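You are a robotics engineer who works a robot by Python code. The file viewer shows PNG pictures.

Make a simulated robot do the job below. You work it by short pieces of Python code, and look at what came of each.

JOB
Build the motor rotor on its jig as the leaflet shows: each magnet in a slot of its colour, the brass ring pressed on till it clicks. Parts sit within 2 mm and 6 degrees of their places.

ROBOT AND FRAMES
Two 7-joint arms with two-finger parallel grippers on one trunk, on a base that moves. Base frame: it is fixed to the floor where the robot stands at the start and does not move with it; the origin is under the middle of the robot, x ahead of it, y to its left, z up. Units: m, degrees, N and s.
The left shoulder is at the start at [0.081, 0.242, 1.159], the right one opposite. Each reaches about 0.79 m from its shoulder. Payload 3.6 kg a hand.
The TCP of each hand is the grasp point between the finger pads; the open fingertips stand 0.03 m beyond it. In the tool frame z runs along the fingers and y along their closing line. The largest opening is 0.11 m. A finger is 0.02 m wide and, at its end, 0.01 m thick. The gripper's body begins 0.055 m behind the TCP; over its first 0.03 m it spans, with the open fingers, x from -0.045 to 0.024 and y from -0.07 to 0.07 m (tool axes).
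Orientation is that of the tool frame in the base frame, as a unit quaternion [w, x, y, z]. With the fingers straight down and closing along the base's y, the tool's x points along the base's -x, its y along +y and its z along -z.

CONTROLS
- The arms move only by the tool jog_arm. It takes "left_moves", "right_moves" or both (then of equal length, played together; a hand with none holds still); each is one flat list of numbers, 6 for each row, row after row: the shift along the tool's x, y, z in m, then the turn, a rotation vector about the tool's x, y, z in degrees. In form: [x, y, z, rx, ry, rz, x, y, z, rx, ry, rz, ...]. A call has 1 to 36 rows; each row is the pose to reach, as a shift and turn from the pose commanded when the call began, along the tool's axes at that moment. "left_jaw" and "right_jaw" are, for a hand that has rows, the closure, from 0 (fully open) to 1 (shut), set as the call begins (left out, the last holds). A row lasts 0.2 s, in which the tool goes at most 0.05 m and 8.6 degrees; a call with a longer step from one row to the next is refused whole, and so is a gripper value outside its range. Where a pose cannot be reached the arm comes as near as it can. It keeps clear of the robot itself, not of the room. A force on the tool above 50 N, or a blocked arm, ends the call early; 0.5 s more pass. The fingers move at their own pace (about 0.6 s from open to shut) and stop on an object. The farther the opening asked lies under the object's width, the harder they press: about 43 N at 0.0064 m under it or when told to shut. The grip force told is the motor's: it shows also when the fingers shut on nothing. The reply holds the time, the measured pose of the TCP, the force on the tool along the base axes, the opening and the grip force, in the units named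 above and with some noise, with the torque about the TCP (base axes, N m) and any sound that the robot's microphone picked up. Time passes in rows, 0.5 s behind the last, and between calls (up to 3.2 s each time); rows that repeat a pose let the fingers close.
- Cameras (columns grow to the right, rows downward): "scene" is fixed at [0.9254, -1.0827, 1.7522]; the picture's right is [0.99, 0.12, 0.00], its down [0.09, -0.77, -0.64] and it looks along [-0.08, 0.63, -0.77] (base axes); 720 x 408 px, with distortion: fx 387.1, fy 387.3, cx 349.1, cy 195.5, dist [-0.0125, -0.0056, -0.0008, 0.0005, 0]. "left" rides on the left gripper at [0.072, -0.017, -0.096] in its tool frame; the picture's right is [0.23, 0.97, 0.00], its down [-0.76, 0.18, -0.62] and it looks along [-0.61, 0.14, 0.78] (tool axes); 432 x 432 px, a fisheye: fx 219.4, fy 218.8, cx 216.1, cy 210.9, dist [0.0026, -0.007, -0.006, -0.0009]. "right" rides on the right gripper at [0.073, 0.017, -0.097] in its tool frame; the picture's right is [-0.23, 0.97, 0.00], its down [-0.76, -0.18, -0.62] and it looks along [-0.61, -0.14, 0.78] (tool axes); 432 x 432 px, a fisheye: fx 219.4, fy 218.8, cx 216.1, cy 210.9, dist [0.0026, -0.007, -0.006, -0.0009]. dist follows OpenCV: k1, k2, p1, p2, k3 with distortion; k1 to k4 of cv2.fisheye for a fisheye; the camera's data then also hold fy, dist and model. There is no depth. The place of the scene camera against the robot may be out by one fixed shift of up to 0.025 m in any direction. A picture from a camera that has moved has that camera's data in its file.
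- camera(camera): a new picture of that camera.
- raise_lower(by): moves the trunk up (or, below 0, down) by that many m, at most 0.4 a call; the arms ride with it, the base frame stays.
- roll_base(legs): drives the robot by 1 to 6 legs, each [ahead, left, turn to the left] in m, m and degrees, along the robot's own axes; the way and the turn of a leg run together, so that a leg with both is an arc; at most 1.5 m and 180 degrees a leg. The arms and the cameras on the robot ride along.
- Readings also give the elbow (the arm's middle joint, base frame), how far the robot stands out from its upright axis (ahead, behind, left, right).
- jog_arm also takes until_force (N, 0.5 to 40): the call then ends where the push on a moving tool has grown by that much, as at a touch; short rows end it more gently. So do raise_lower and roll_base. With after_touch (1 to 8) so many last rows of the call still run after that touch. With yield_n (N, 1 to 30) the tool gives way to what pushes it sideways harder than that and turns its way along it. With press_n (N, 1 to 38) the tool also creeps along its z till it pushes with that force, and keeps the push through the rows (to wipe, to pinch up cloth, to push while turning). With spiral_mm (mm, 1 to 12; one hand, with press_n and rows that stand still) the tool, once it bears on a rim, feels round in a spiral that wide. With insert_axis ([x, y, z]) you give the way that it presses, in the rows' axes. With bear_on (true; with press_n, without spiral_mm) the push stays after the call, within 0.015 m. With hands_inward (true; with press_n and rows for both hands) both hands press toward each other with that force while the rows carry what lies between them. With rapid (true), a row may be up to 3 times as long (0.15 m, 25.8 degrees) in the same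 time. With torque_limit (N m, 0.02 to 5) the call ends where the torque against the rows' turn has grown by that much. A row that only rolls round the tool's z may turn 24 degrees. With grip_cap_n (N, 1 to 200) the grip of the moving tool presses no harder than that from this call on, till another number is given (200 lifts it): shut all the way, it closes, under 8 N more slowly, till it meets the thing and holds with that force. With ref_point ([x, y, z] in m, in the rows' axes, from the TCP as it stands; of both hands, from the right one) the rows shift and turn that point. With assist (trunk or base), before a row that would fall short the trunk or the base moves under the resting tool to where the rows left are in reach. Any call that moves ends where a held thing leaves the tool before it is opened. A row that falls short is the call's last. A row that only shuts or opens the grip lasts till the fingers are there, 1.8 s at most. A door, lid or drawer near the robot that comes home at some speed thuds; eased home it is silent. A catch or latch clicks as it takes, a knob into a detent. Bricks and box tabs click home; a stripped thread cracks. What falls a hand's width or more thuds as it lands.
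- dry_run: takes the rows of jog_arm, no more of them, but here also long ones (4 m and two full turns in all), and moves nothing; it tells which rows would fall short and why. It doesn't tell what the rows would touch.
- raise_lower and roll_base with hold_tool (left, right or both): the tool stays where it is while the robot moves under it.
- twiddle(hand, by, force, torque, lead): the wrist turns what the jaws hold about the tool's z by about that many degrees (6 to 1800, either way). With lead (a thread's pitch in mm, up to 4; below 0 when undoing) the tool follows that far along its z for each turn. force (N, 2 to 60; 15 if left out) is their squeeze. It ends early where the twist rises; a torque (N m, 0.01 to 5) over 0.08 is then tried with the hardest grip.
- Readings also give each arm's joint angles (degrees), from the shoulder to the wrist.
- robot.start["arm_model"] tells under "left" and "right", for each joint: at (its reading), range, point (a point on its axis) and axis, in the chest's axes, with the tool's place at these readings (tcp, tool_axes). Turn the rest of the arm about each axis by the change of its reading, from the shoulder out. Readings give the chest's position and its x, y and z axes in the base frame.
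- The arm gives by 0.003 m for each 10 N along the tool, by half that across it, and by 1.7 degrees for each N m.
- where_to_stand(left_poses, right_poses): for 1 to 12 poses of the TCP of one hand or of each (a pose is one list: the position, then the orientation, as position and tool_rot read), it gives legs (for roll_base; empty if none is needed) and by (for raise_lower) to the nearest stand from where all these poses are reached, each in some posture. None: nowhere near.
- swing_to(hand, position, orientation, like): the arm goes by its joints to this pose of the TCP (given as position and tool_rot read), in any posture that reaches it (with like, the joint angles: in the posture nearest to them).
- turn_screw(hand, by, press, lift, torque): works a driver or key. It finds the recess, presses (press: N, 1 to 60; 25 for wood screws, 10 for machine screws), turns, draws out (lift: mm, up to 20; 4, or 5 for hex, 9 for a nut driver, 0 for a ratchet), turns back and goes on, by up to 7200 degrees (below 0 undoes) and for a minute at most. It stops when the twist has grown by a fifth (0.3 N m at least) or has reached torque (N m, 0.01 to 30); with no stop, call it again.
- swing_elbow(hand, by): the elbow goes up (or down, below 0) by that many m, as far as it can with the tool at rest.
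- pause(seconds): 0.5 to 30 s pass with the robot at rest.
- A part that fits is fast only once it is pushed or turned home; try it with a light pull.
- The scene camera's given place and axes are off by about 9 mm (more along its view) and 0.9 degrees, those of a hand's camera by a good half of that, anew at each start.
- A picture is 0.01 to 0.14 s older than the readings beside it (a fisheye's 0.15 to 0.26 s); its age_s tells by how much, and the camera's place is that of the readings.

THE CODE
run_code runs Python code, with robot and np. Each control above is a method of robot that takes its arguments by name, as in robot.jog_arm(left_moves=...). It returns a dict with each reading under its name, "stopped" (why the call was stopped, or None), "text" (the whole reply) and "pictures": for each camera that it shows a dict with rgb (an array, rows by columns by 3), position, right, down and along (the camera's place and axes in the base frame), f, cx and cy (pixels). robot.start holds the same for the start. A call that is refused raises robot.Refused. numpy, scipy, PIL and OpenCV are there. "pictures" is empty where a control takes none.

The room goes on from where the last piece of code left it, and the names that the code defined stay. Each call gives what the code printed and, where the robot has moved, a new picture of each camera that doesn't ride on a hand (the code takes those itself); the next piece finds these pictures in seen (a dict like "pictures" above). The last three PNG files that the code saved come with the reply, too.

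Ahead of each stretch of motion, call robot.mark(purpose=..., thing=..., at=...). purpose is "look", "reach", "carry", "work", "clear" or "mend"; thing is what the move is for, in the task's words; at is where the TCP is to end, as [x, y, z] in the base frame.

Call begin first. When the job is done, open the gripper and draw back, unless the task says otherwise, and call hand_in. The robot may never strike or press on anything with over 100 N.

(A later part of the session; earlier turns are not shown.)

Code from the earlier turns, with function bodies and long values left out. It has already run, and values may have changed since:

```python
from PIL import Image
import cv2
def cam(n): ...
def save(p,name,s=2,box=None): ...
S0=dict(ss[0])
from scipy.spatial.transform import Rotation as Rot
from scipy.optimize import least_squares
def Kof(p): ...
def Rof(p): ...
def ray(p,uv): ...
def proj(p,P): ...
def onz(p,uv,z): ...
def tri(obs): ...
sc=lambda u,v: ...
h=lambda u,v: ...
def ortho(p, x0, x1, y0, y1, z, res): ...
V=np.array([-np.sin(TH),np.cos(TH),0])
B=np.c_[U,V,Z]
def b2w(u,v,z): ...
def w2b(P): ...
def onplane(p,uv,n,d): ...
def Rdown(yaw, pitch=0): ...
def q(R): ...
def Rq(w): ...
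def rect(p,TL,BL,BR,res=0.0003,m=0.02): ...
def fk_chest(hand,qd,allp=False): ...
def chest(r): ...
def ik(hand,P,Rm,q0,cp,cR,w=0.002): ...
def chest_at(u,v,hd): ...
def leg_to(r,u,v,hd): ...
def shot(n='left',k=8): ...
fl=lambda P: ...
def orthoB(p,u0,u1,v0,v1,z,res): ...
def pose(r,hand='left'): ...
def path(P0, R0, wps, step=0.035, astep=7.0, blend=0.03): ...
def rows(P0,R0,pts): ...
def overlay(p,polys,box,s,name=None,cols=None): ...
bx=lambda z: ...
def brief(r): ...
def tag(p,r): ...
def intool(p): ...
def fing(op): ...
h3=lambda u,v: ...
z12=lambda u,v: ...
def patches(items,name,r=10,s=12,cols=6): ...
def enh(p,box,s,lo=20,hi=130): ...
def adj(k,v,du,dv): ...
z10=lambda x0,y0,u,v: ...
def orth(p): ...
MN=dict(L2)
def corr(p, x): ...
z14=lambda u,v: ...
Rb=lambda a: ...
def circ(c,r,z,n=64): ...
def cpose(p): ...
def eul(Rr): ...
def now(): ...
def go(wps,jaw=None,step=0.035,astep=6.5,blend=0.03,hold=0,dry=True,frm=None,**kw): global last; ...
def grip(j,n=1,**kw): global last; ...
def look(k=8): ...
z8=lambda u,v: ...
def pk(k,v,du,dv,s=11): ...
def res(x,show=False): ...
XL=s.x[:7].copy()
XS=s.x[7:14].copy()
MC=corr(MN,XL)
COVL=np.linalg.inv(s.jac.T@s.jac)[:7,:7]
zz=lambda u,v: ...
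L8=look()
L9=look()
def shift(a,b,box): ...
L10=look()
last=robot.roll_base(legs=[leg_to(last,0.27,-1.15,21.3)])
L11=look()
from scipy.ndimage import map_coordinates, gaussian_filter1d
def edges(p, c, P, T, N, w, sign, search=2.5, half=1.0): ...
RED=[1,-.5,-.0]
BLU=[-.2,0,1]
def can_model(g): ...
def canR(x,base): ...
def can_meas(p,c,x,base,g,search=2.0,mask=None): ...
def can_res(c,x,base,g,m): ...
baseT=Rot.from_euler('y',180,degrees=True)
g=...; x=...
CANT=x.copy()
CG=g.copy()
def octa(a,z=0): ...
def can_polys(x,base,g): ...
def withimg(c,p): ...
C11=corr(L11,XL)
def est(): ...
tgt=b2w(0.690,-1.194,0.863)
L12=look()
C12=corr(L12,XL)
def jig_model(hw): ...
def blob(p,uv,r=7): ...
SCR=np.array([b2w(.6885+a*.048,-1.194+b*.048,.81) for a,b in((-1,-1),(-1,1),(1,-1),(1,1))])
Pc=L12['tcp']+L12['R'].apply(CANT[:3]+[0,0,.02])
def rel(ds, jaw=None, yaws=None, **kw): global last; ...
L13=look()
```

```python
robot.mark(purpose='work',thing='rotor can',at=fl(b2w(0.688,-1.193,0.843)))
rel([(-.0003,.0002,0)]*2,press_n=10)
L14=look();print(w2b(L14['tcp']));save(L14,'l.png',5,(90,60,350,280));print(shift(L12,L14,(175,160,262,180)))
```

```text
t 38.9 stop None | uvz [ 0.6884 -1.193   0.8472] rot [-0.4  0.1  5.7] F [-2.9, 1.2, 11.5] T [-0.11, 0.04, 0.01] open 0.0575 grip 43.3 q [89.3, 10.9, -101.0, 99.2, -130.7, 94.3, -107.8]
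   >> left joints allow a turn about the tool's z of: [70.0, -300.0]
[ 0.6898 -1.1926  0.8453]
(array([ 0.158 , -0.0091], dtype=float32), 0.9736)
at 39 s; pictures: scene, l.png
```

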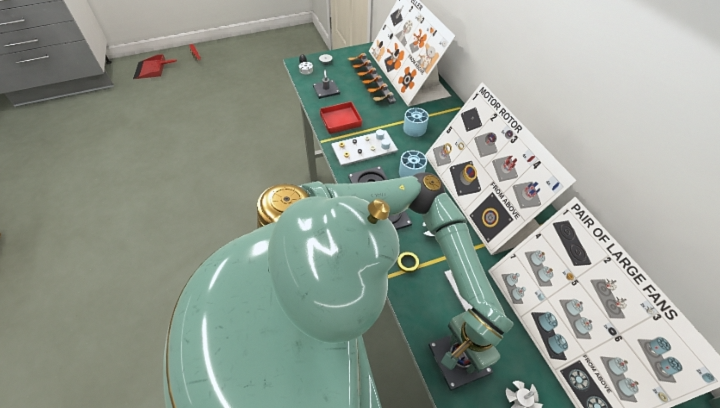

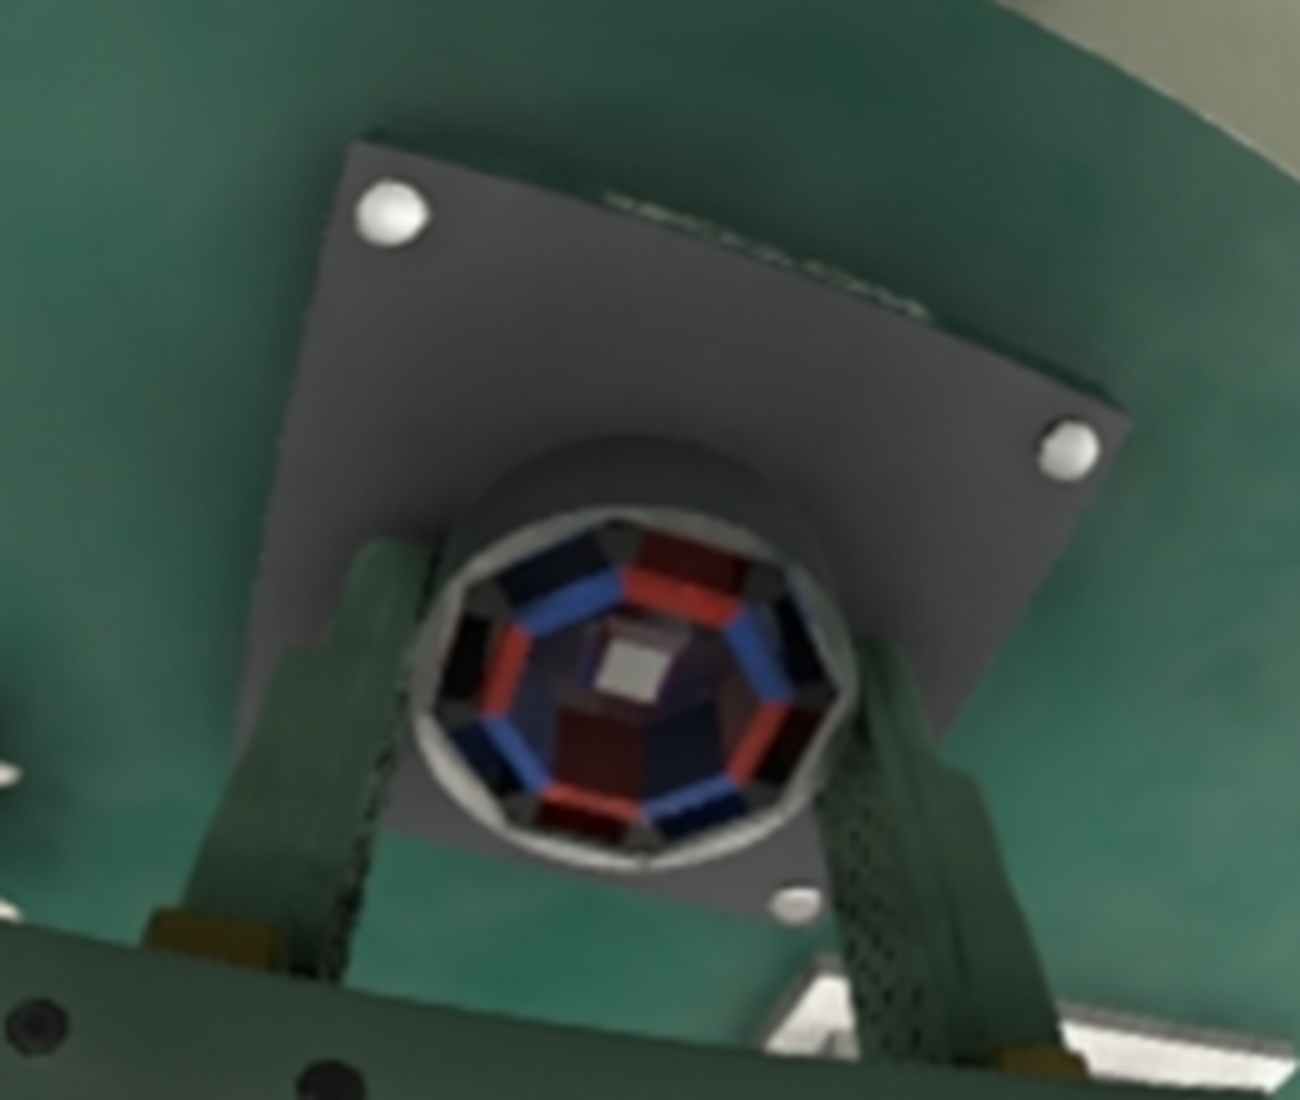

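```python
z5=lambda u,v:(90+(u+.5)/5-.5,60+(v+.5)/5-.5)
uv=[blob(L13,z5(391,212),10),blob(L13,z5(1068,448),9),z5(795,902)]
for z in(.030,.032,.034,.036):
    a=onz(MC,uv,z);print(z,(a[0]+a[2])/2*1000,np.linalg.norm(a[1]-a[0]),np.linalg.norm(a[1]-a[2]))
def occl_can(p):
    def m(uv):
        poly=np.array([z5(*q_) for q_ in [(150,900),(260,630),(350,520),(430,520),(520,430),(740,430),(860,600),(915,630),(990,770),(1050,960),(830,960),(810,830),(700,885),(560,880),(420,770),(360,990)]],np.float32)
        return np.array([cv2.pointPolygonTest(poly,(float(a),float(b)),True)<-2 for a,b in uv])
    return m
def jig_meas(p,c,x,base,hw,search,mask):
    P,T,N=jig_model(hw);Rr=canR(x,base)
    m=edges(p,c,x[:3]+Rr.apply(P),Rr.apply(T),Rr.apply(N),[1,-.3,0],-1,search,2)
    return m[0],m[1],np.clip(m[2]/6,0,1)*(m[2]>2)*mask(proj(c,x[:3]+Rr.apply(P)))
def jig_res(c,x,base,hw,m): return ((proj(c,x[:3]+canR(x,base).apply(jig_model(hw)[0]))-m[0])*m[1]).sum(1)*m[2]
x=np.r_[0.0,0,.036,0,0,.1]
for i in range(4):
    m=jig_meas(L13,MC,x,baseT,.055,4 if i<2 else 1.5,occl_can(L13))
    sj=least_squares(lambda y:jig_res(MC,y,baseT,.055,m),x,x_scale=.001,loss='soft_l1',f_scale=.3);x=sj.x
print(x[:3]*1000,np.degrees(x[3:]),sj.fun.std(),(m[2]>0).sum())
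o=MC['position']
for z in (.033,.035): k=(z-o[2])/(x[2]-o[2]);print((o+(x[:3]-o)*k)*1000,110*k)
sq=lambda hw,z=0:np.array([[hw*np.clip(2*np.cos(a),-1,1),hw*np.clip(2*np.sin(a),-1,1),z] for a in np.linspace(0,2*np.pi,97)])
_=overlay(withimg(MC,L13),[x[:3]+canR(x,baseT).apply(sq(.055))]+can_polys(CANT,baseT,CG),(90,60,350,280),5,'z.png')
C10=corr(L10,XL)
zz=lambda u,v:(15+(u+.5)/12-.5,180+(v+.5)/12-.5)
print(w2b(onplane(C10,[zz(348,190),zz(393,138),zz(800,724),zz(836,668),zz(560,455),zz(605,405)],V,-1.139)))
print('peg',w2b(onplane(C10,[zz(362,618),zz(390,565)],V,-1.193)))
```

```text
0.03 [ 4.1278 -0.4951 30.    ] 0.0917193390742142 0.09067572237716612
0.032 [ 2.9261 -0.2096 32.    ] 0.09313756987362302 0.0920778160199243
0.034 [ 1.7243  0.0759 34.    ] 0.09455580067303183 0.09347990966268249
0.036 [ 0.5226  0.3614 36.    ] 0.09597403147244063 0.09488200330544069
[ 1.0647  0.4246 35.9969] [0.4845 0.6253 5.7465] 0.22686586451428234 40
[ 2.8534 -0.0046 33.    ] 107.56424344064537
[ 1.6597  0.2819 35.    ] 109.18977685739128
[[ 0.6302 -1.139   0.8136]
 [ 0.6301 -1.139   0.8013]
 [ 0.7377 -1.139   0.8137]
 [ 0.7386 -1.139   0.8008]
 [ 0.6807 -1.139   0.8137]
 [ 0.682  -1.139   0.8011]]
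peg [[ 0.6842 -1.193   0.827 ]
 [ 0.683  -1.193   0.8161]]
at 39 s; pictures: z.png
```

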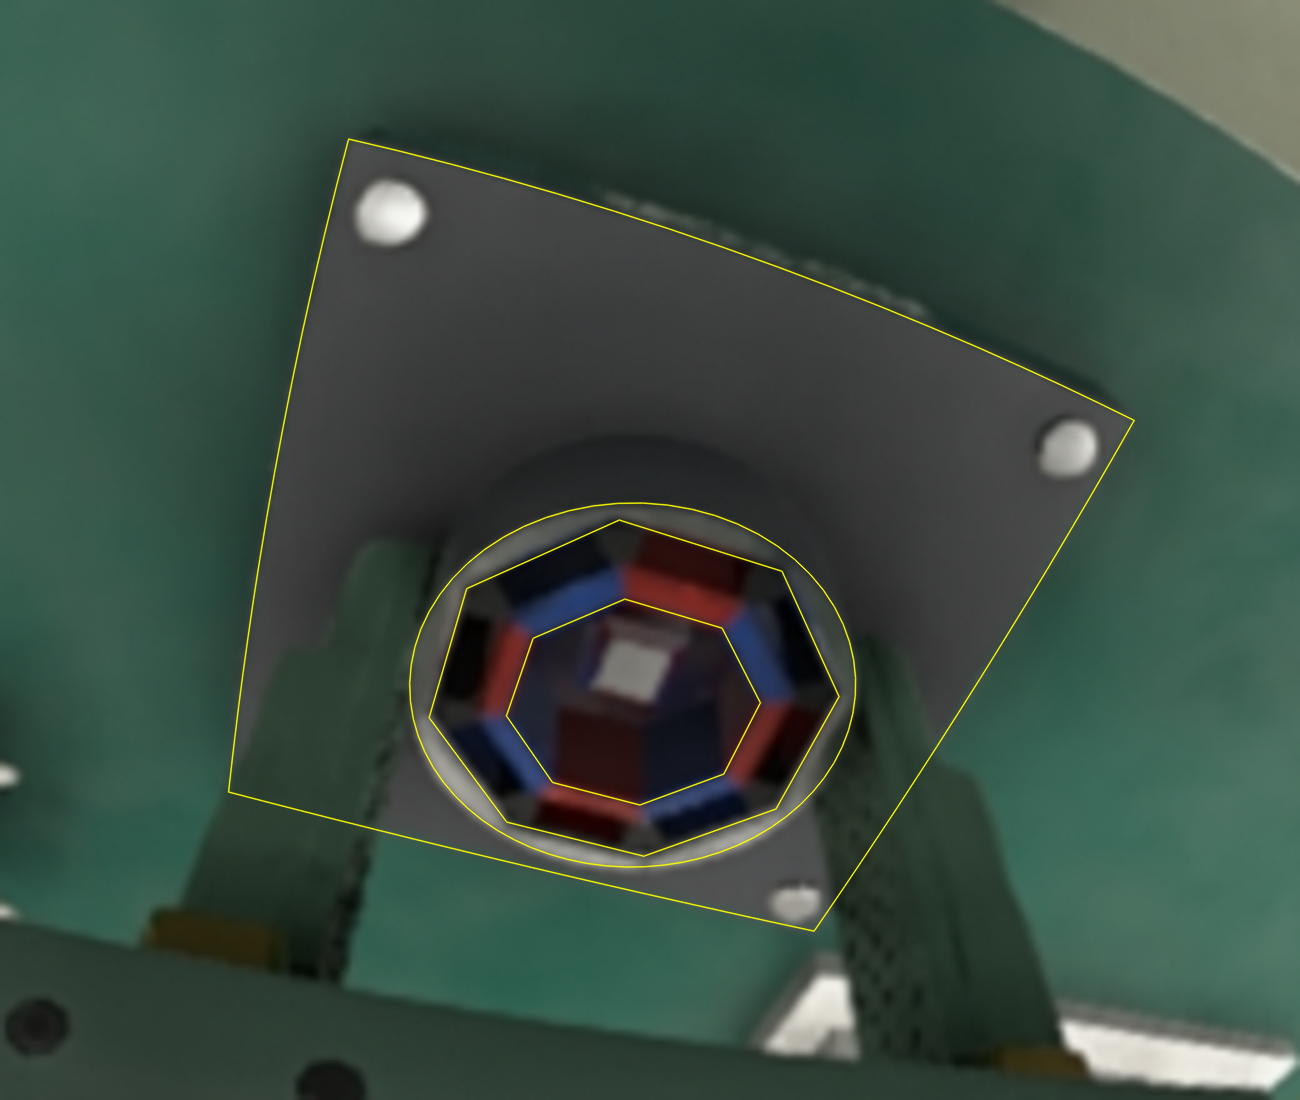

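```python
robot.mark(purpose='clear',thing='rotor can',at=fl(b2w(0.6885,-1.193,0.895)))
rel([(0,0,z) for z in(0,0,.004,.014,.028,.041,.048)],jaw=0.3)
L15=look();C15=corr(L15,XL);save(L15,'l.png',4,(60,40,400,300))
CS=corr(S0,XS)
zs=lambda u,v:(390+(u+.5)/10-.5,245+(v+.5)/10-.5)
ob=lambda c,r:proj(C11,b2w(0.88-r*.0003,-0.86-c*.0003,0.808))[0]
for a,b in [(zs(674,268),ob(385,263)),(zs(741,383),ob(528,268)),(zs(818,218),ob(385,100)),(zs(1041,573),ob(788,98))]:
    X,e=tri([(CS,a),(C11,b)]);print(w2b(X),e)
```

```text
t 41.3 stop None | uvz [ 0.6893 -1.1932  0.8899] rot [-0.2  0.2  5.9] F [-0.5, 0.0, -0.1] T [0.0, 0.0, 0.01] open 0.0774 grip 0.0 q [94.4, 11.2, -98.7, 101.7, -126.9, 97.9, -108.4]
   >> left joints allow a turn about the tool's z of: [70.0, -300.0]
[ 0.7735 -1.006   0.8397] [0.0001, 0.0001]
[ 0.7756 -1.0396  0.8354] [0.0005, 0.0005]
[ 0.8167 -1.0054  0.839 ] [0.0001, 0.0001]
[ 0.8175 -1.1107  0.8387] [0.0004, 0.0004]
at 41 s; pictures: scene, l.png
```

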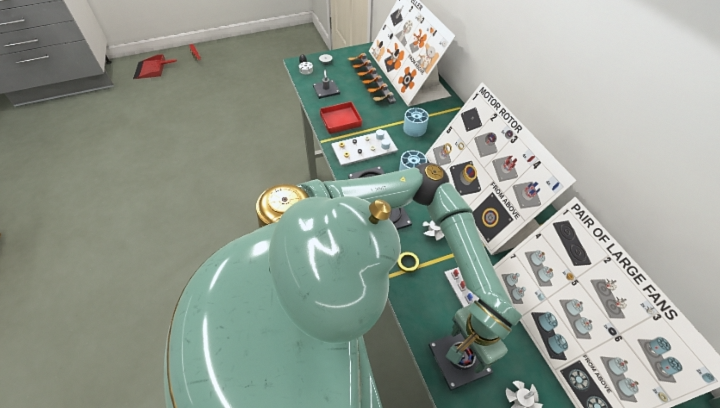

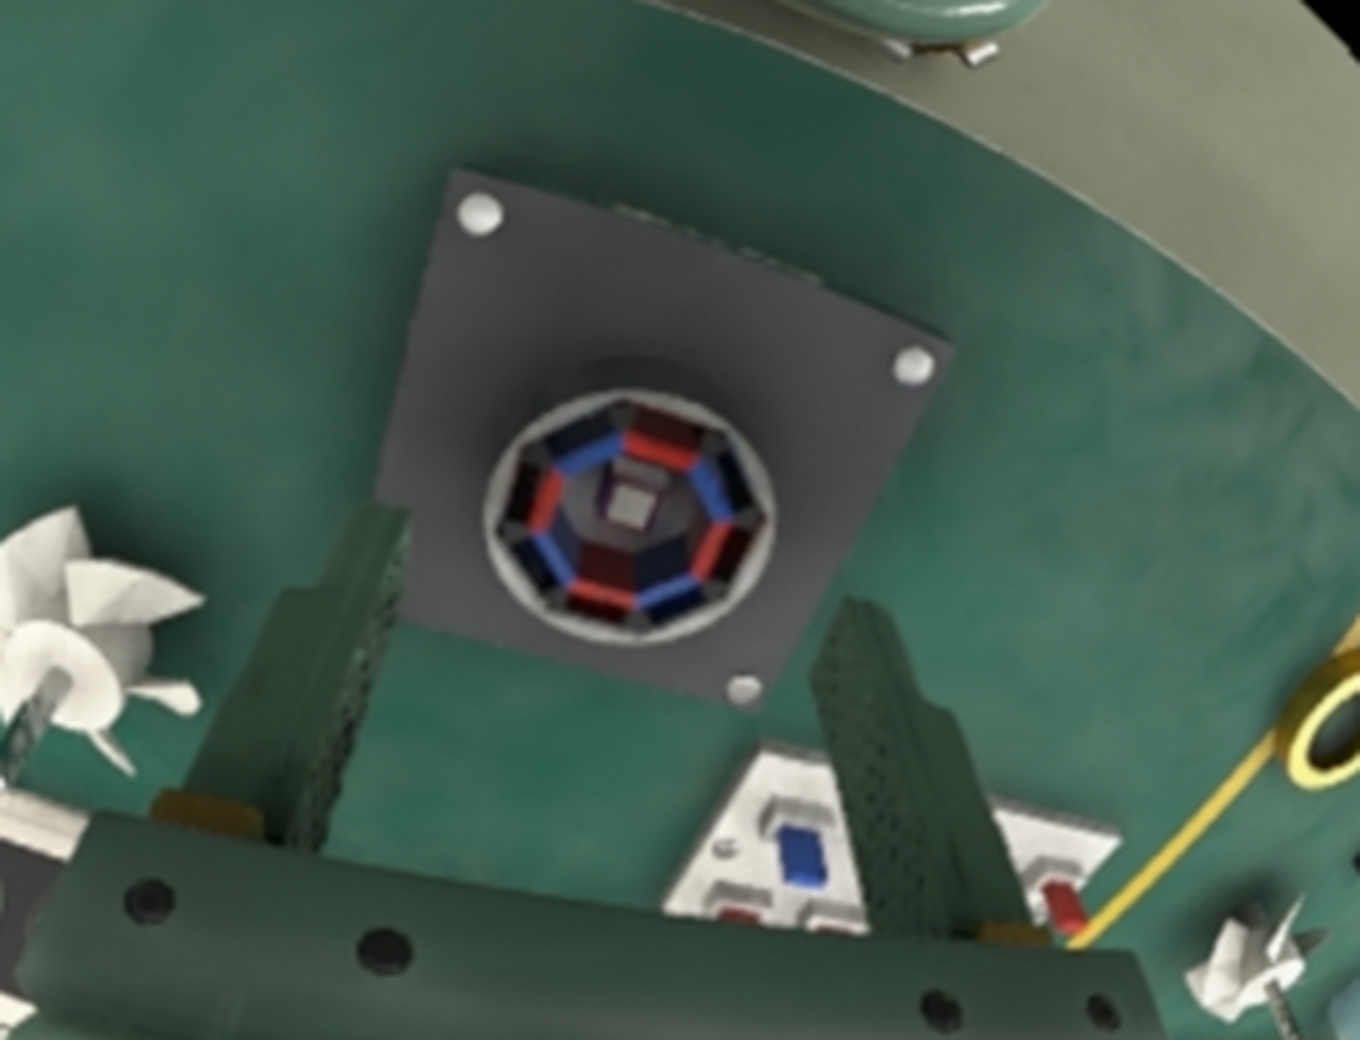

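```python
robot.mark(purpose='reach',thing='red magnet',at=fl(b2w(0.8175,-1.111,0.861)))
go([(b2w(0.75,-1.155,0.912),Rb(46)),(b2w(0.8175,-1.111,0.892),Rb(90))],jaw=0.78,blend=0.08,frm=est())
L16=look();C16=corr(L16,XL);save(L16,'l.png',3);save(L16,'z.png',9,(165,110,315,250))
```

```text
t 45.0 stop None | uvz [ 0.8186 -1.1107  0.8924] rot [-0.4 -0.  89.8] F [1.6, 0.4, -0.3] T [-0.05, -0.01, -0.01] open 0.0248 grip 0.0 q [88.8, 20.9, -88.1, 83.9, -133.2, 104.8, -55.7]
   >> left joints allow a turn about the tool's z of: [120.0, -240.0]
   settled [ 0.8174 -1.1107  0.8913] [-0.26 -0.16 89.88] err mm [-0.06    0.3392 -0.6502]
at 45 s; pictures: scene, l.png, z.png
```

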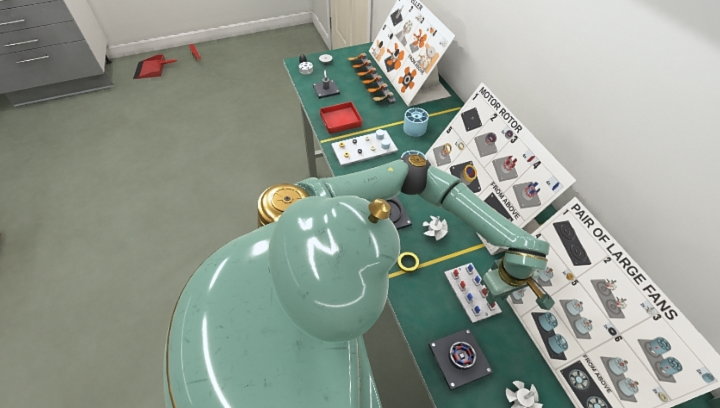

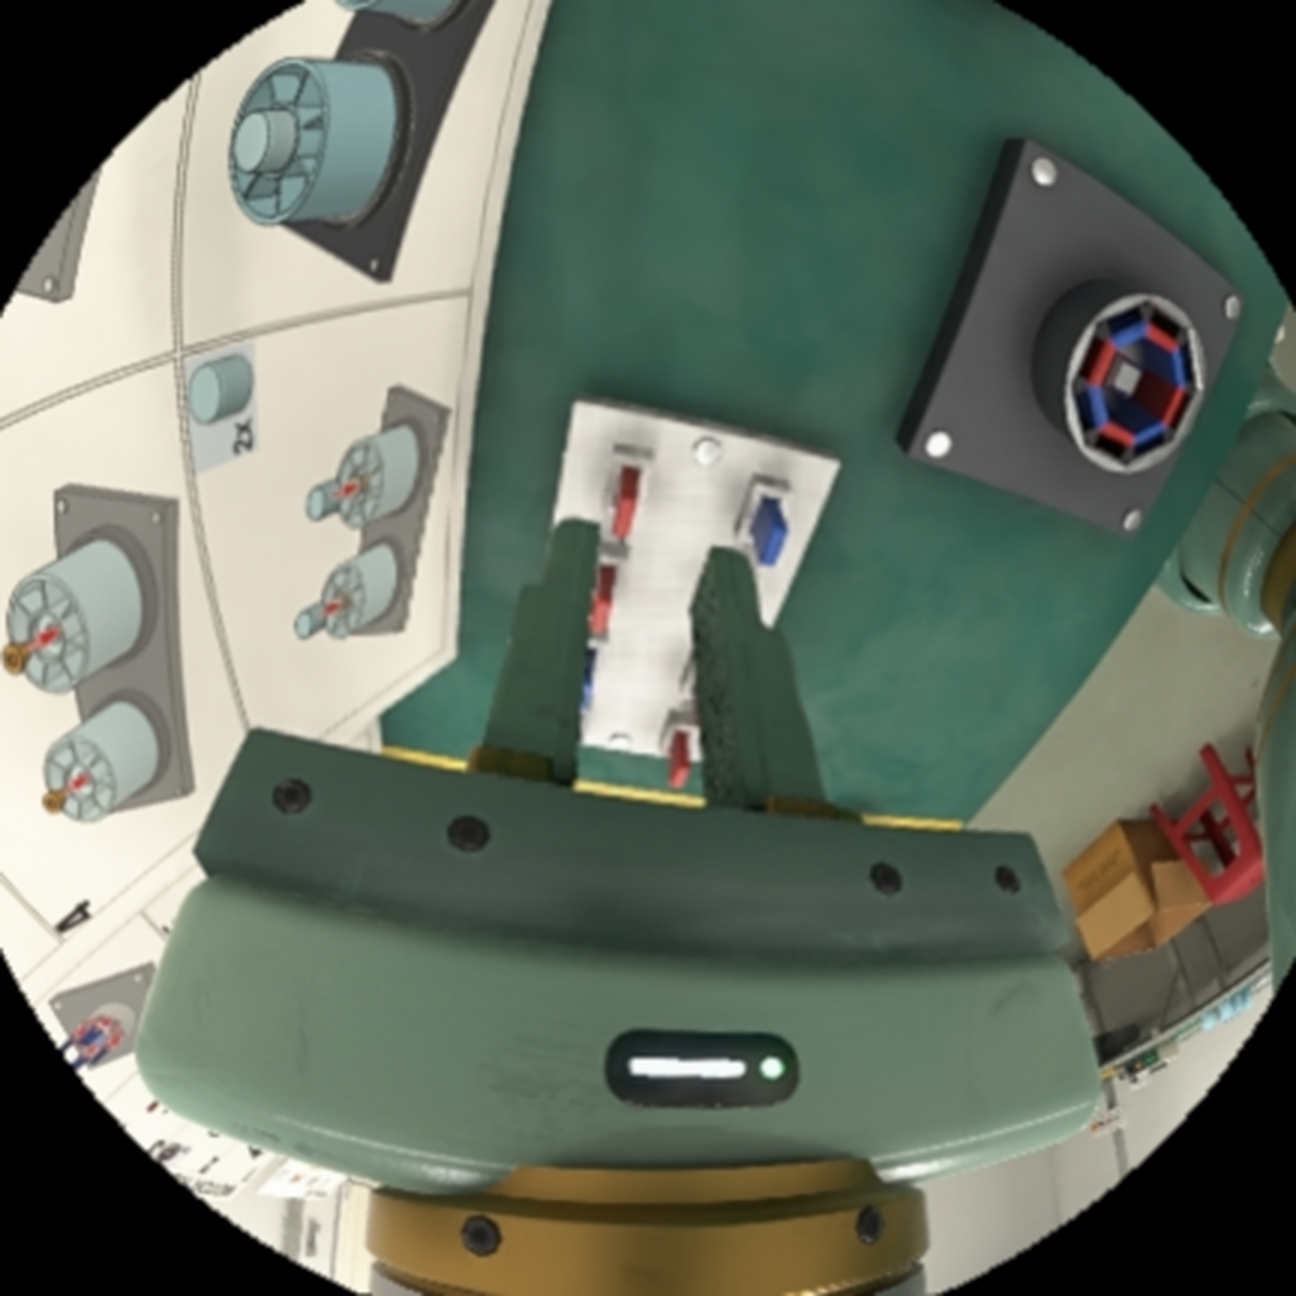

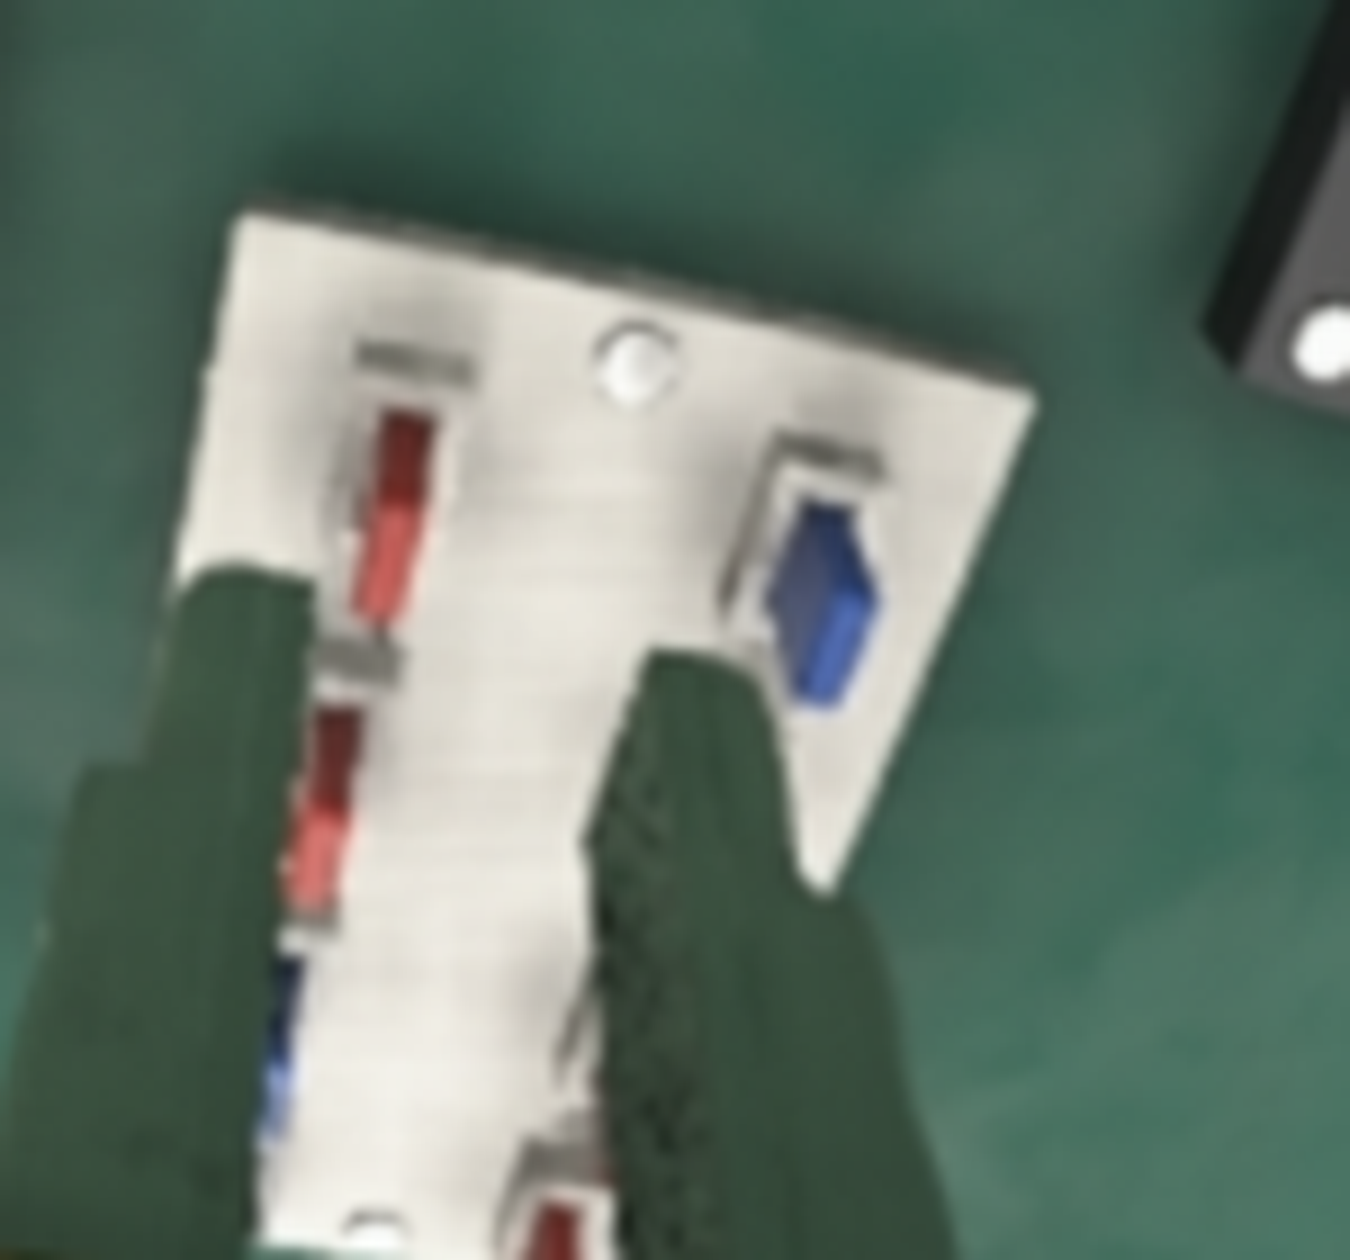

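```python
import itertools
def boxpts(lo,hi): return np.array(list(itertools.product(*zip(lo,hi))),float)
def dense(P):
    return np.concatenate([P]+[(P[:,None]*t+P[None]*(1-t)).reshape(-1,3) for t in(.25,.5)])
def fillhull(m,uv): cv2.fillConvexPoly(m,cv2.convexHull((uv*16).astype(np.int32)),1,8,4)
def handmask(p,dil=3):
    m=np.zeros((432,432),np.uint8);op=p['open']
    cv2.fillPoly(m,[np.array([(63,285),(84,241),(200,262),(346,275),(369,365),(312,432),(118,432),(43,352)],np.int32)],1)
    for s_ in(-1,1):
        fillhull(m,proj(MC,dense(boxpts((-.0095,s_*op/2,0),(.0095,s_*(op/2+.009),.03)))))
        fillhull(m,proj(MC,dense(boxpts((-.011,s_*op/2,-.05),(.011,s_*(op/2+.0135),.008)))))
        fillhull(m,proj(MC,dense(boxpts((-.011,s_*op/2,-.06),(.014,s_*(op/2+.015),-.04)))))
    if p.get('held') is not None: fillhull(m,proj(MC,p['held']))
    yy,xx=np.mgrid[:432,:432];m[(np.hypot(xx-216,yy-211)>232)|(xx<2)|(yy<2)|(xx>429)|(yy>429)]=1
    return cv2.dilate(m,cv2.getStructuringElement(cv2.MORPH_ELLIPSE,(2*dil+1,2*dil+1)))
def free(m,uv):
    i=np.round(uv).astype(int);ok=(i>=0).all(1)&(i<432).all(1);i=np.clip(i,0,431);return ok&(m[i[:,1],i[:,0]]==0)
heldcan=CANT[:3]+np.r_[circ((0,0),.029,0),circ((0,0),.029,.021)]
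for p in(L10,L11,L12,L13,L14): p['held']=heldcan
W=dict(ju=.6875,jv=-1.193,jz=.810,jy=0.,jh=.055,so=.048,sz=.0015,cu=.6875,cv=-1.193,cz=.831,cy=0.,a1=.0151,a3=.0246,R=.02875,dz=.0005,tu=.798,tv=-1.0565,tz=.805,ty=0.,hu=.043,hv=.075)
def rz(a): c,s_=np.cos(a),np.sin(a);return np.array([[c,-s_,0],[s_,c,0],[0,0,1]])
def rect_model(hu,hv,n):
    o=[]
    for k in range(4):
        a=k*np.pi/2;e=np.array([np.cos(a),np.sin(a),0]).round();t=np.array([-e[1],e[0],0]);h1,h2=(hu,hv) if k%2==0 else (hv,hu)
        for s_ in np.linspace(-.92,.92,n): o.append((e*h1+t*s_*h2,t,e))
    return [np.array([x[i] for x in o]) for i in range(3)]
_RM=rect_model(1,1,14)
_c0=can_model([0,0,0,0]);_cb=[can_model(np.eye(4)[i])[0]-_c0[0] for i in range(4)]
def wpts(W):
    J=(_RM[0]*W['jh'])@rz(W['jy']).T+[W['ju'],W['jv'],W['jz']]
    Tt=(_RM[0]*[W['hu'],W['hv'],0])@rz(W['ty']).T+[W['tu'],W['tv'],W['tz']]
    Cc=(_c0[0]+sum(b*W[k] for b,k in zip(_cb,('a1','a3','R','dz'))))@rz(W['cy']).T+[W['cu'],W['cv'],W['cz']]
    S=(np.array([[-1,-1,0],[-1,1,0],[1,-1,0],[1,1,0]])*W['so'])@rz(W['jy']).T+[W['ju'],W['jv'],W['jz']+W['sz']]
    return np.r_[J,Tt,Cc]@B.T,S@B.T
_n=len(_RM[0])
WT=np.r_[_RM[1],_RM[1],_c0[1]]@B.T;WN=np.r_[_RM[2],_RM[2],_c0[2]]@B.T
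WW=np.r_[np.tile([1,-.3,0],(_n,1)),np.tile([1,0,0],(_n,1)),_c0[3]];WS=np.r_[-np.ones(2*_n),_c0[4]];WK=np.r_[np.full(_n,10),np.full(_n,11),_c0[5]]
WW[WK==3]=[.3,.5,.2]
MAGS={(i,j):b2w(.775+.043*i,-1.004-.0355*j,.838) for i in(0,1) for j in range(4)}
PLACED=[]
def slotpose(k,r=.0217):
    a=W['cy']+k*np.pi/4;return np.array([W['cu']+r*np.cos(a),W['cv']+r*np.sin(a),W['cz']]),a
def wmeas(p,c,W,search):
    P,S=wpts(W);uv=proj(c,P);hm=handmask(p)
    om=np.zeros((432,432),np.uint8);pm=om.copy()
    fillhull(om,proj(c,np.r_[circ((W['cu'],W['cv']),.03,W['cz']),circ((W['cu'],W['cv']),.03,W['jz'])]@B.T))
    for M in MAGS.values(): fillhull(om,proj(c,M+boxpts((-.004,-.009,-.03),(.004,.009,.001))@B.T))
    for k in p.get('placed',[]):
        s_,a=slotpose(k);fillhull(pm,proj(c,(s_+boxpts((-.003,-.008,-.001),(.003,.008,.0125))@rz(a).T)@B.T))
    om=cv2.dilate(om|pm,np.ones((5,5),np.uint8));pm=cv2.dilate(pm,np.ones((3,3),np.uint8))
    ok=free(hm,uv)&np.where(WK>=10,free(om,uv),free(pm,uv)&p.get('can',True))
    m=edges(p,c,P,WT,WN,WW,WS,search,1.3)
    wt=np.clip(m[2]/np.where(WK==10,6,12),0,1)*(m[2]>2.2)*ok*np.where(WK>=10,1,.7)
    su=proj(c,S);sw=np.zeros(4)
    for i in range(4):
        r=.0042*218/np.linalg.norm(S[i]-c['position']);ring_=proj(c,S[i]+circ((0,0),.003,0,12))
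        if free(hm,ring_).all() and free(om,ring_).all() and (su[i]>16).all() and (su[i]<415).all(): su[i]=blob(p,su[i],int(r*1.25+2));sw[i]=1
    return m[0],m[1],wt,su,sw
def wres(c,PS,m):
    k=m[2]>0
    return np.r_[((proj(c,PS[0][k])-m[0][k])*m[1][k]).sum(1)*m[2][k]/.4,((proj(c,PS[1])-m[3])*m[4][:,None]).ravel()/.3]
for p in(L11,L12): p['can']=False
PSIG=np.r_[[.0009]*3,[.0015]*3]
XL0=XL.copy();LI=np.linalg.cholesky(np.linalg.inv(COVL*1.5)).T
def vcam(p,xl=None): return corr(corr(p,p.get('d',np.zeros(6))),XL if xl is None else xl)
def localise(p,searches=(5,2.5,1.5)):
    p.setdefault('d',np.zeros(6));PS=wpts(W)
    for se in searches:
        m=wmeas(p,vcam(p),W,se)
        s_=least_squares(lambda d:np.r_[wres(corr(corr(p,d),XL),PS,m),d/PSIG],p['d'],x_scale=.001,loss='soft_l1');p['d']=s_.x
    p['m']=m;print('loc d mm',(p['d'][:3]*1000).round(2),'deg',np.degrees(p['d'][3:]).round(2),'n',(m[2]>0).sum(),'rms',round(np.median(np.abs(s_.fun))*.4*1.48,2));return vcam(p)
def BA(vs,searches=(1.5,)):
    global XL,MC
    keys=list(W)
    for se in searches:
        for p in vs: p.setdefault('d',np.zeros(6));p['m']=wmeas(p,vcam(p),W,se)
        w0=np.array([W[k] for k in keys])
        def f(x):
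            Wn=dict(zip(keys,x[7:7+len(keys)]));PS=wpts(Wn);D=x[7+len(keys):].reshape(-1,6)
            r=np.concatenate([wres(corr(corr(p,d),x[:7]),PS,p['m']) for p,d in zip(vs,D)])
            r=np.sign(r)*np.sqrt(2*(np.sqrt(1+r*r)-1))
            return np.r_[r,(D/PSIG).ravel(),LI@(x[:7]-XL0),(x[7:7+len(keys)]-w0)/.02]
        s_=least_squares(f,np.r_[XL,w0,np.concatenate([p['d'] for p in vs])],x_scale=.001,max_nfev=15)
        XL=s_.x[:7];W.update(zip(keys,s_.x[7:7+len(keys)]))
        for p,d in zip(vs,s_.x[7+len(keys):].reshape(-1,6)): p['d']=d
        MC=corr(MN,XL)
    sd=np.sqrt(np.diag(np.linalg.inv(s_.jac.T@s_.jac)))
    print('cost',s_.cost,len(s_.fun),'XL',XL,sd[:7],MC['position']);print({k:round(float(W[k])*1000,2) for k in keys})
    print(np.array([p['d']*1000 for p in vs]).round(1))
def wshow(p,box,s,name=None,extra=[]):
    c=vcam(p);P,S=wpts(W)
    pl=[(sq(W['jh'])@rz(W['jy']).T+[W['ju'],W['jv'],W['jz']])@B.T,((sq(1)*[W['hu'],W['hv'],0])@rz(W['ty']).T+[W['tu'],W['tv'],W['tz']])@B.T]
    pl+=[(x@rz(W['cy']).T+[W['cu'],W['cv'],W['cz']])@B.T for x in(octa(W['a1'],W['dz']),octa(W['a3']),circ((0,0),W['R'],0))]
    return overlay(c,pl+extra,box,s,name,cols=[(255,255,0)]*len(pl)+[(0,255,255)]*len(extra))
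VS=[L11,L12,L13,L15,L16]
BA(VS,(6,4,2.5,1.5))
_=wshow(L16,(170,30,430,280),5,'z.png')
```

```text
cost 84.47854808653298 575 XL [-0.0001 -0.0072 -0.0105 -0.017   0.0072 -0.0033  0.0008] [0.0004 0.0008 0.0012 0.0017 0.0022 0.002  0.0026] [ 0.0838 -0.0201 -0.0999]
{'ju': 687.38, 'jv': -1193.39, 'jz': 810.88, 'jy': 7.19, 'jh': 54.61, 'so': 46.93, 'sz': 1.79, 'cu': 687.75, 'cv': -1193.64, 'cz': 832.68, 'cy': 7.81, 'a1': 15.16, 'a3': 24.91, 'R': 29.06, 'dz': 0.42, 'tu': 801.1, 'tv': -1052.47, 'tz': 804.76, 'ty': 6.63, 'hu': 42.49, 'hv': 75.35}
[[ 0.4 -0.4  0.6  0.6  0.8 -1.4]
 [-0.3  0.3 -0.6  0.1  0.1 -1. ]
 [ 0.3  0.4  0.4 -0.8  0.5 -0.2]
 [ 0.7 -1.2  0.7 -0.3  0.1 -0.3]
 [-0.1  0.  -1.8 -0.4 -1.1  2.4]]
at 45 s; pictures: z.png
```

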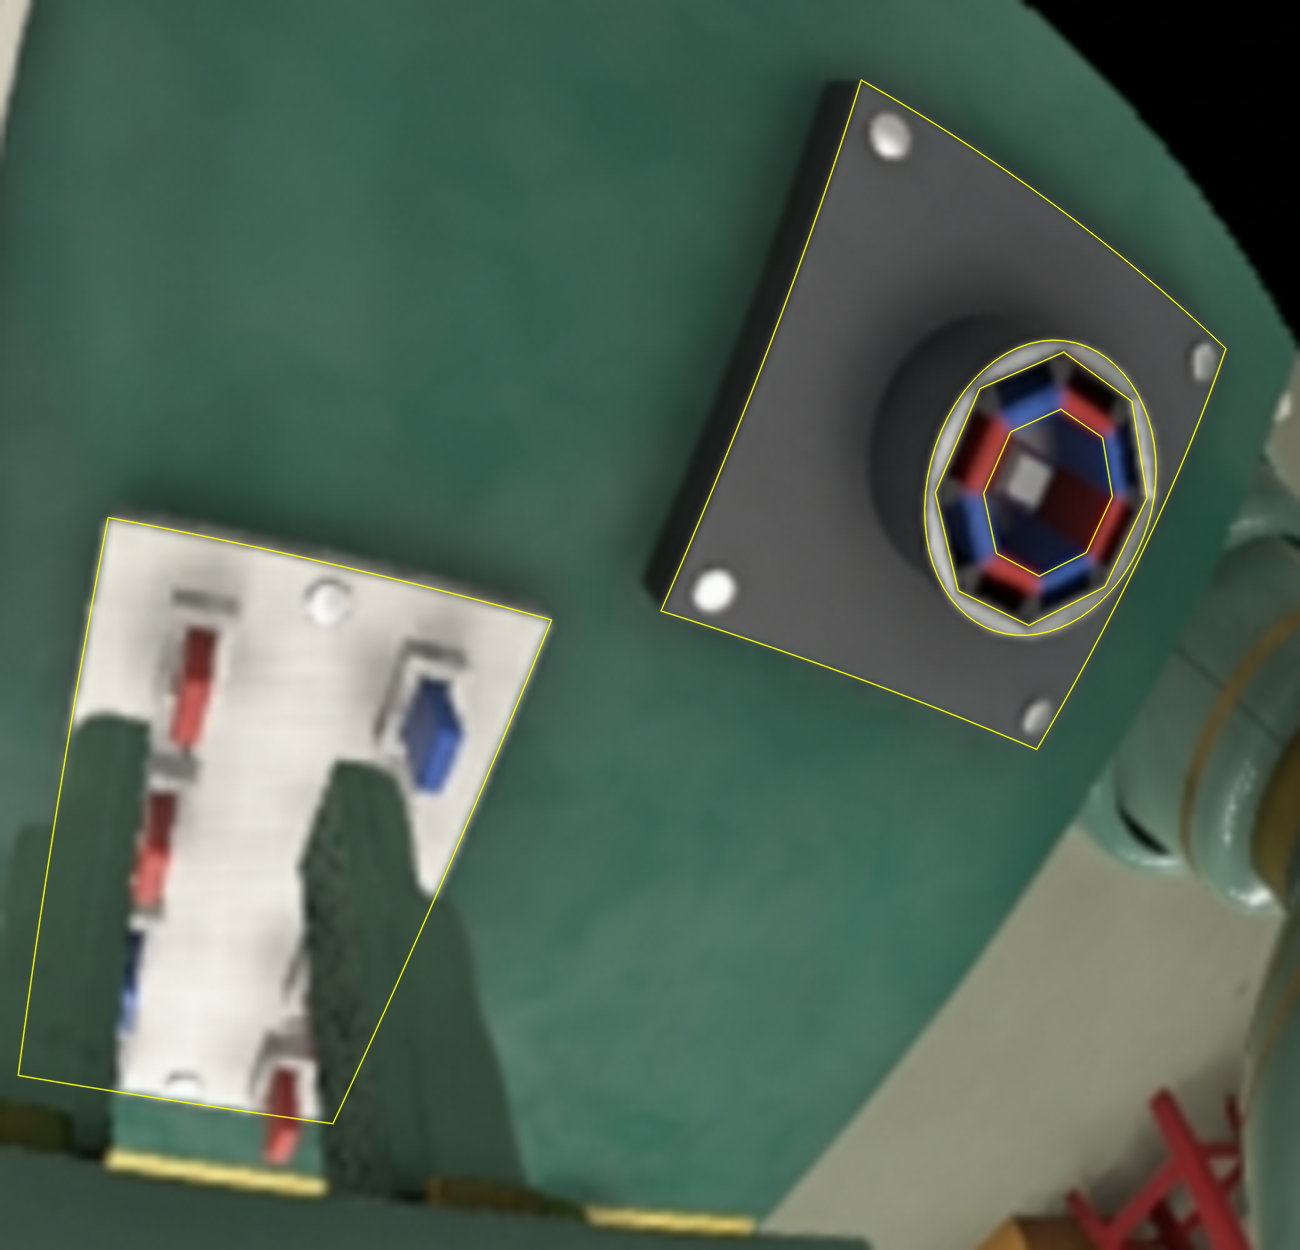

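```python
from scipy.special import ndtr
def softpoly(uv,xx,yy,sig):
    a=0.5*np.sum(uv[:,0]*np.roll(uv[:,1],-1)-np.roll(uv[:,0],-1)*uv[:,1]);sg=np.sign(a);hs=[]
    for i in range(4):
        d=uv[(i+1)%4]-uv[i];d=d/max(np.linalg.norm(d),1e-9)
        hs.append(ndtr(sg*(d[0]*(yy-uv[i,1])-d[1]*(xx-uv[i,0]))/sig))
    return np.clip(hs[0]+hs[2]-1,0,1)*np.clip(hs[1]+hs[3]-1,0,1)
FACES=[([1,5,7,3],(0,0,1)),([0,1,3,2],(-1,0,0)),([4,5,7,6],(1,0,0)),([0,1,5,4],(0,-1,0)),([2,3,7,6],(0,1,0))]
def magbox(top,Rm,th,wd,ln): return top+boxpts((-th/2,-wd/2,-ln),(th/2,wd/2,0))@Rm.T
def magpolys(Cn): return [Cn[f+[f[0]]] for f,_ in FACES]
def magfaces(c,Cn,Rm,xx,yy,sig):
    uv=proj(c,Cn);o=[]
    for f,n in FACES:
        vis=(c['position']-Cn[f[0]])@(Rm@n)>0
        o.append(softpoly(uv[f],xx,yy,sig) if vis else 0*xx)
    return np.array(o).T
def magwin(p,c,Cn,pad=3,usehand=True):
    m=np.zeros((432,432),np.uint8);fillhull(m,proj(c,Cn));tot=m.sum();hm=handmask(p,2) if usehand else 0*m
    fr=(m&(1-hm)).sum()/max(tot,1)
    m=cv2.dilate(m,np.ones((2*pad+1,2*pad+1),np.uint8))&(1-hm);yy,xx=np.nonzero(m);return xx.astype(float),yy.astype(float),p['f32'][yy,xx],fr
CH={'r':np.array([1,-.6,-.45]),'b':np.array([-.45,-.5,1])}
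def magres(c,Cn,Rm,win,col,sig=1.0):
    A=magfaces(c,Cn,Rm,win[0],win[1],sig);y=win[2]@CH[col]
    pri=np.array([110,65,65,65,65.]) if col=='r' else np.array([90,45,45,45,45.])
    k=np.linalg.solve(A.T@A+1.0*np.eye(5),A.T@y+1.0*pri);return (A@k-y)/6
COL={(0,0):'r',(0,1):'r',(0,2):'b',(0,3):'b',(1,0):'b',(1,1):'b',(1,2):'r',(1,3):'r'}
def RT(): return B@rz(W['ty'])
def gridtop(k,x): return B@(np.array([W['tu']+x[0],W['tv']+x[1],x[2]])+rz(W['ty'])@[(k[0]-.5)*x[3],(1.5-k[1])*x[4],0])
x=np.array([0,0,.835,.042,.0355,.005,.014,.018,1.0])
for it_ in range(3):
    ws=[]
    for p in(L11,L15,L16):
        c=vcam(p)
        for k in COL:
            w_=magwin(p,c,magbox(gridtop(k,x),RT(),*x[5:8]))
            if w_[3]>.6: ws.append((c,k,w_))
    sm=least_squares(lambda x:np.concatenate([magres(c,magbox(gridtop(k,x),RT(),*x[5:8]),RT(),w_,COL[k],x[8]) for c,k,w_ in ws]),x,x_scale=[.001]*8+[1],loss='soft_l1');x=sm.x
    print((x*1000).round(2),len(ws),sm.fun.std())
MG=x.copy();MAGS={k:gridtop(k,MG) for k in COL}
ex=sum([magpolys(magbox(MAGS[k],RT(),*MG[5:8])) for k in COL],[])
_=wshow(L16,(180,135,280,270),9,'z.png',ex);_=wshow(L11,(220,200,335,270),11,'z2.png',ex)
```

```text
[   0.09   -1.09  832.48   43.83   35.75    4.49   12.59   17.67 1163.04] 7 1.7528935385893822
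[   0.09   -1.08  832.48   43.82   35.75    4.49   12.58   17.66 1163.14] 7 1.522415123046037
[   0.09   -1.08  832.48   43.82   35.75    4.49   12.58   17.66 1163.14] 7 1.5224159310224308
at 45 s; pictures: z.png, z2.png
```

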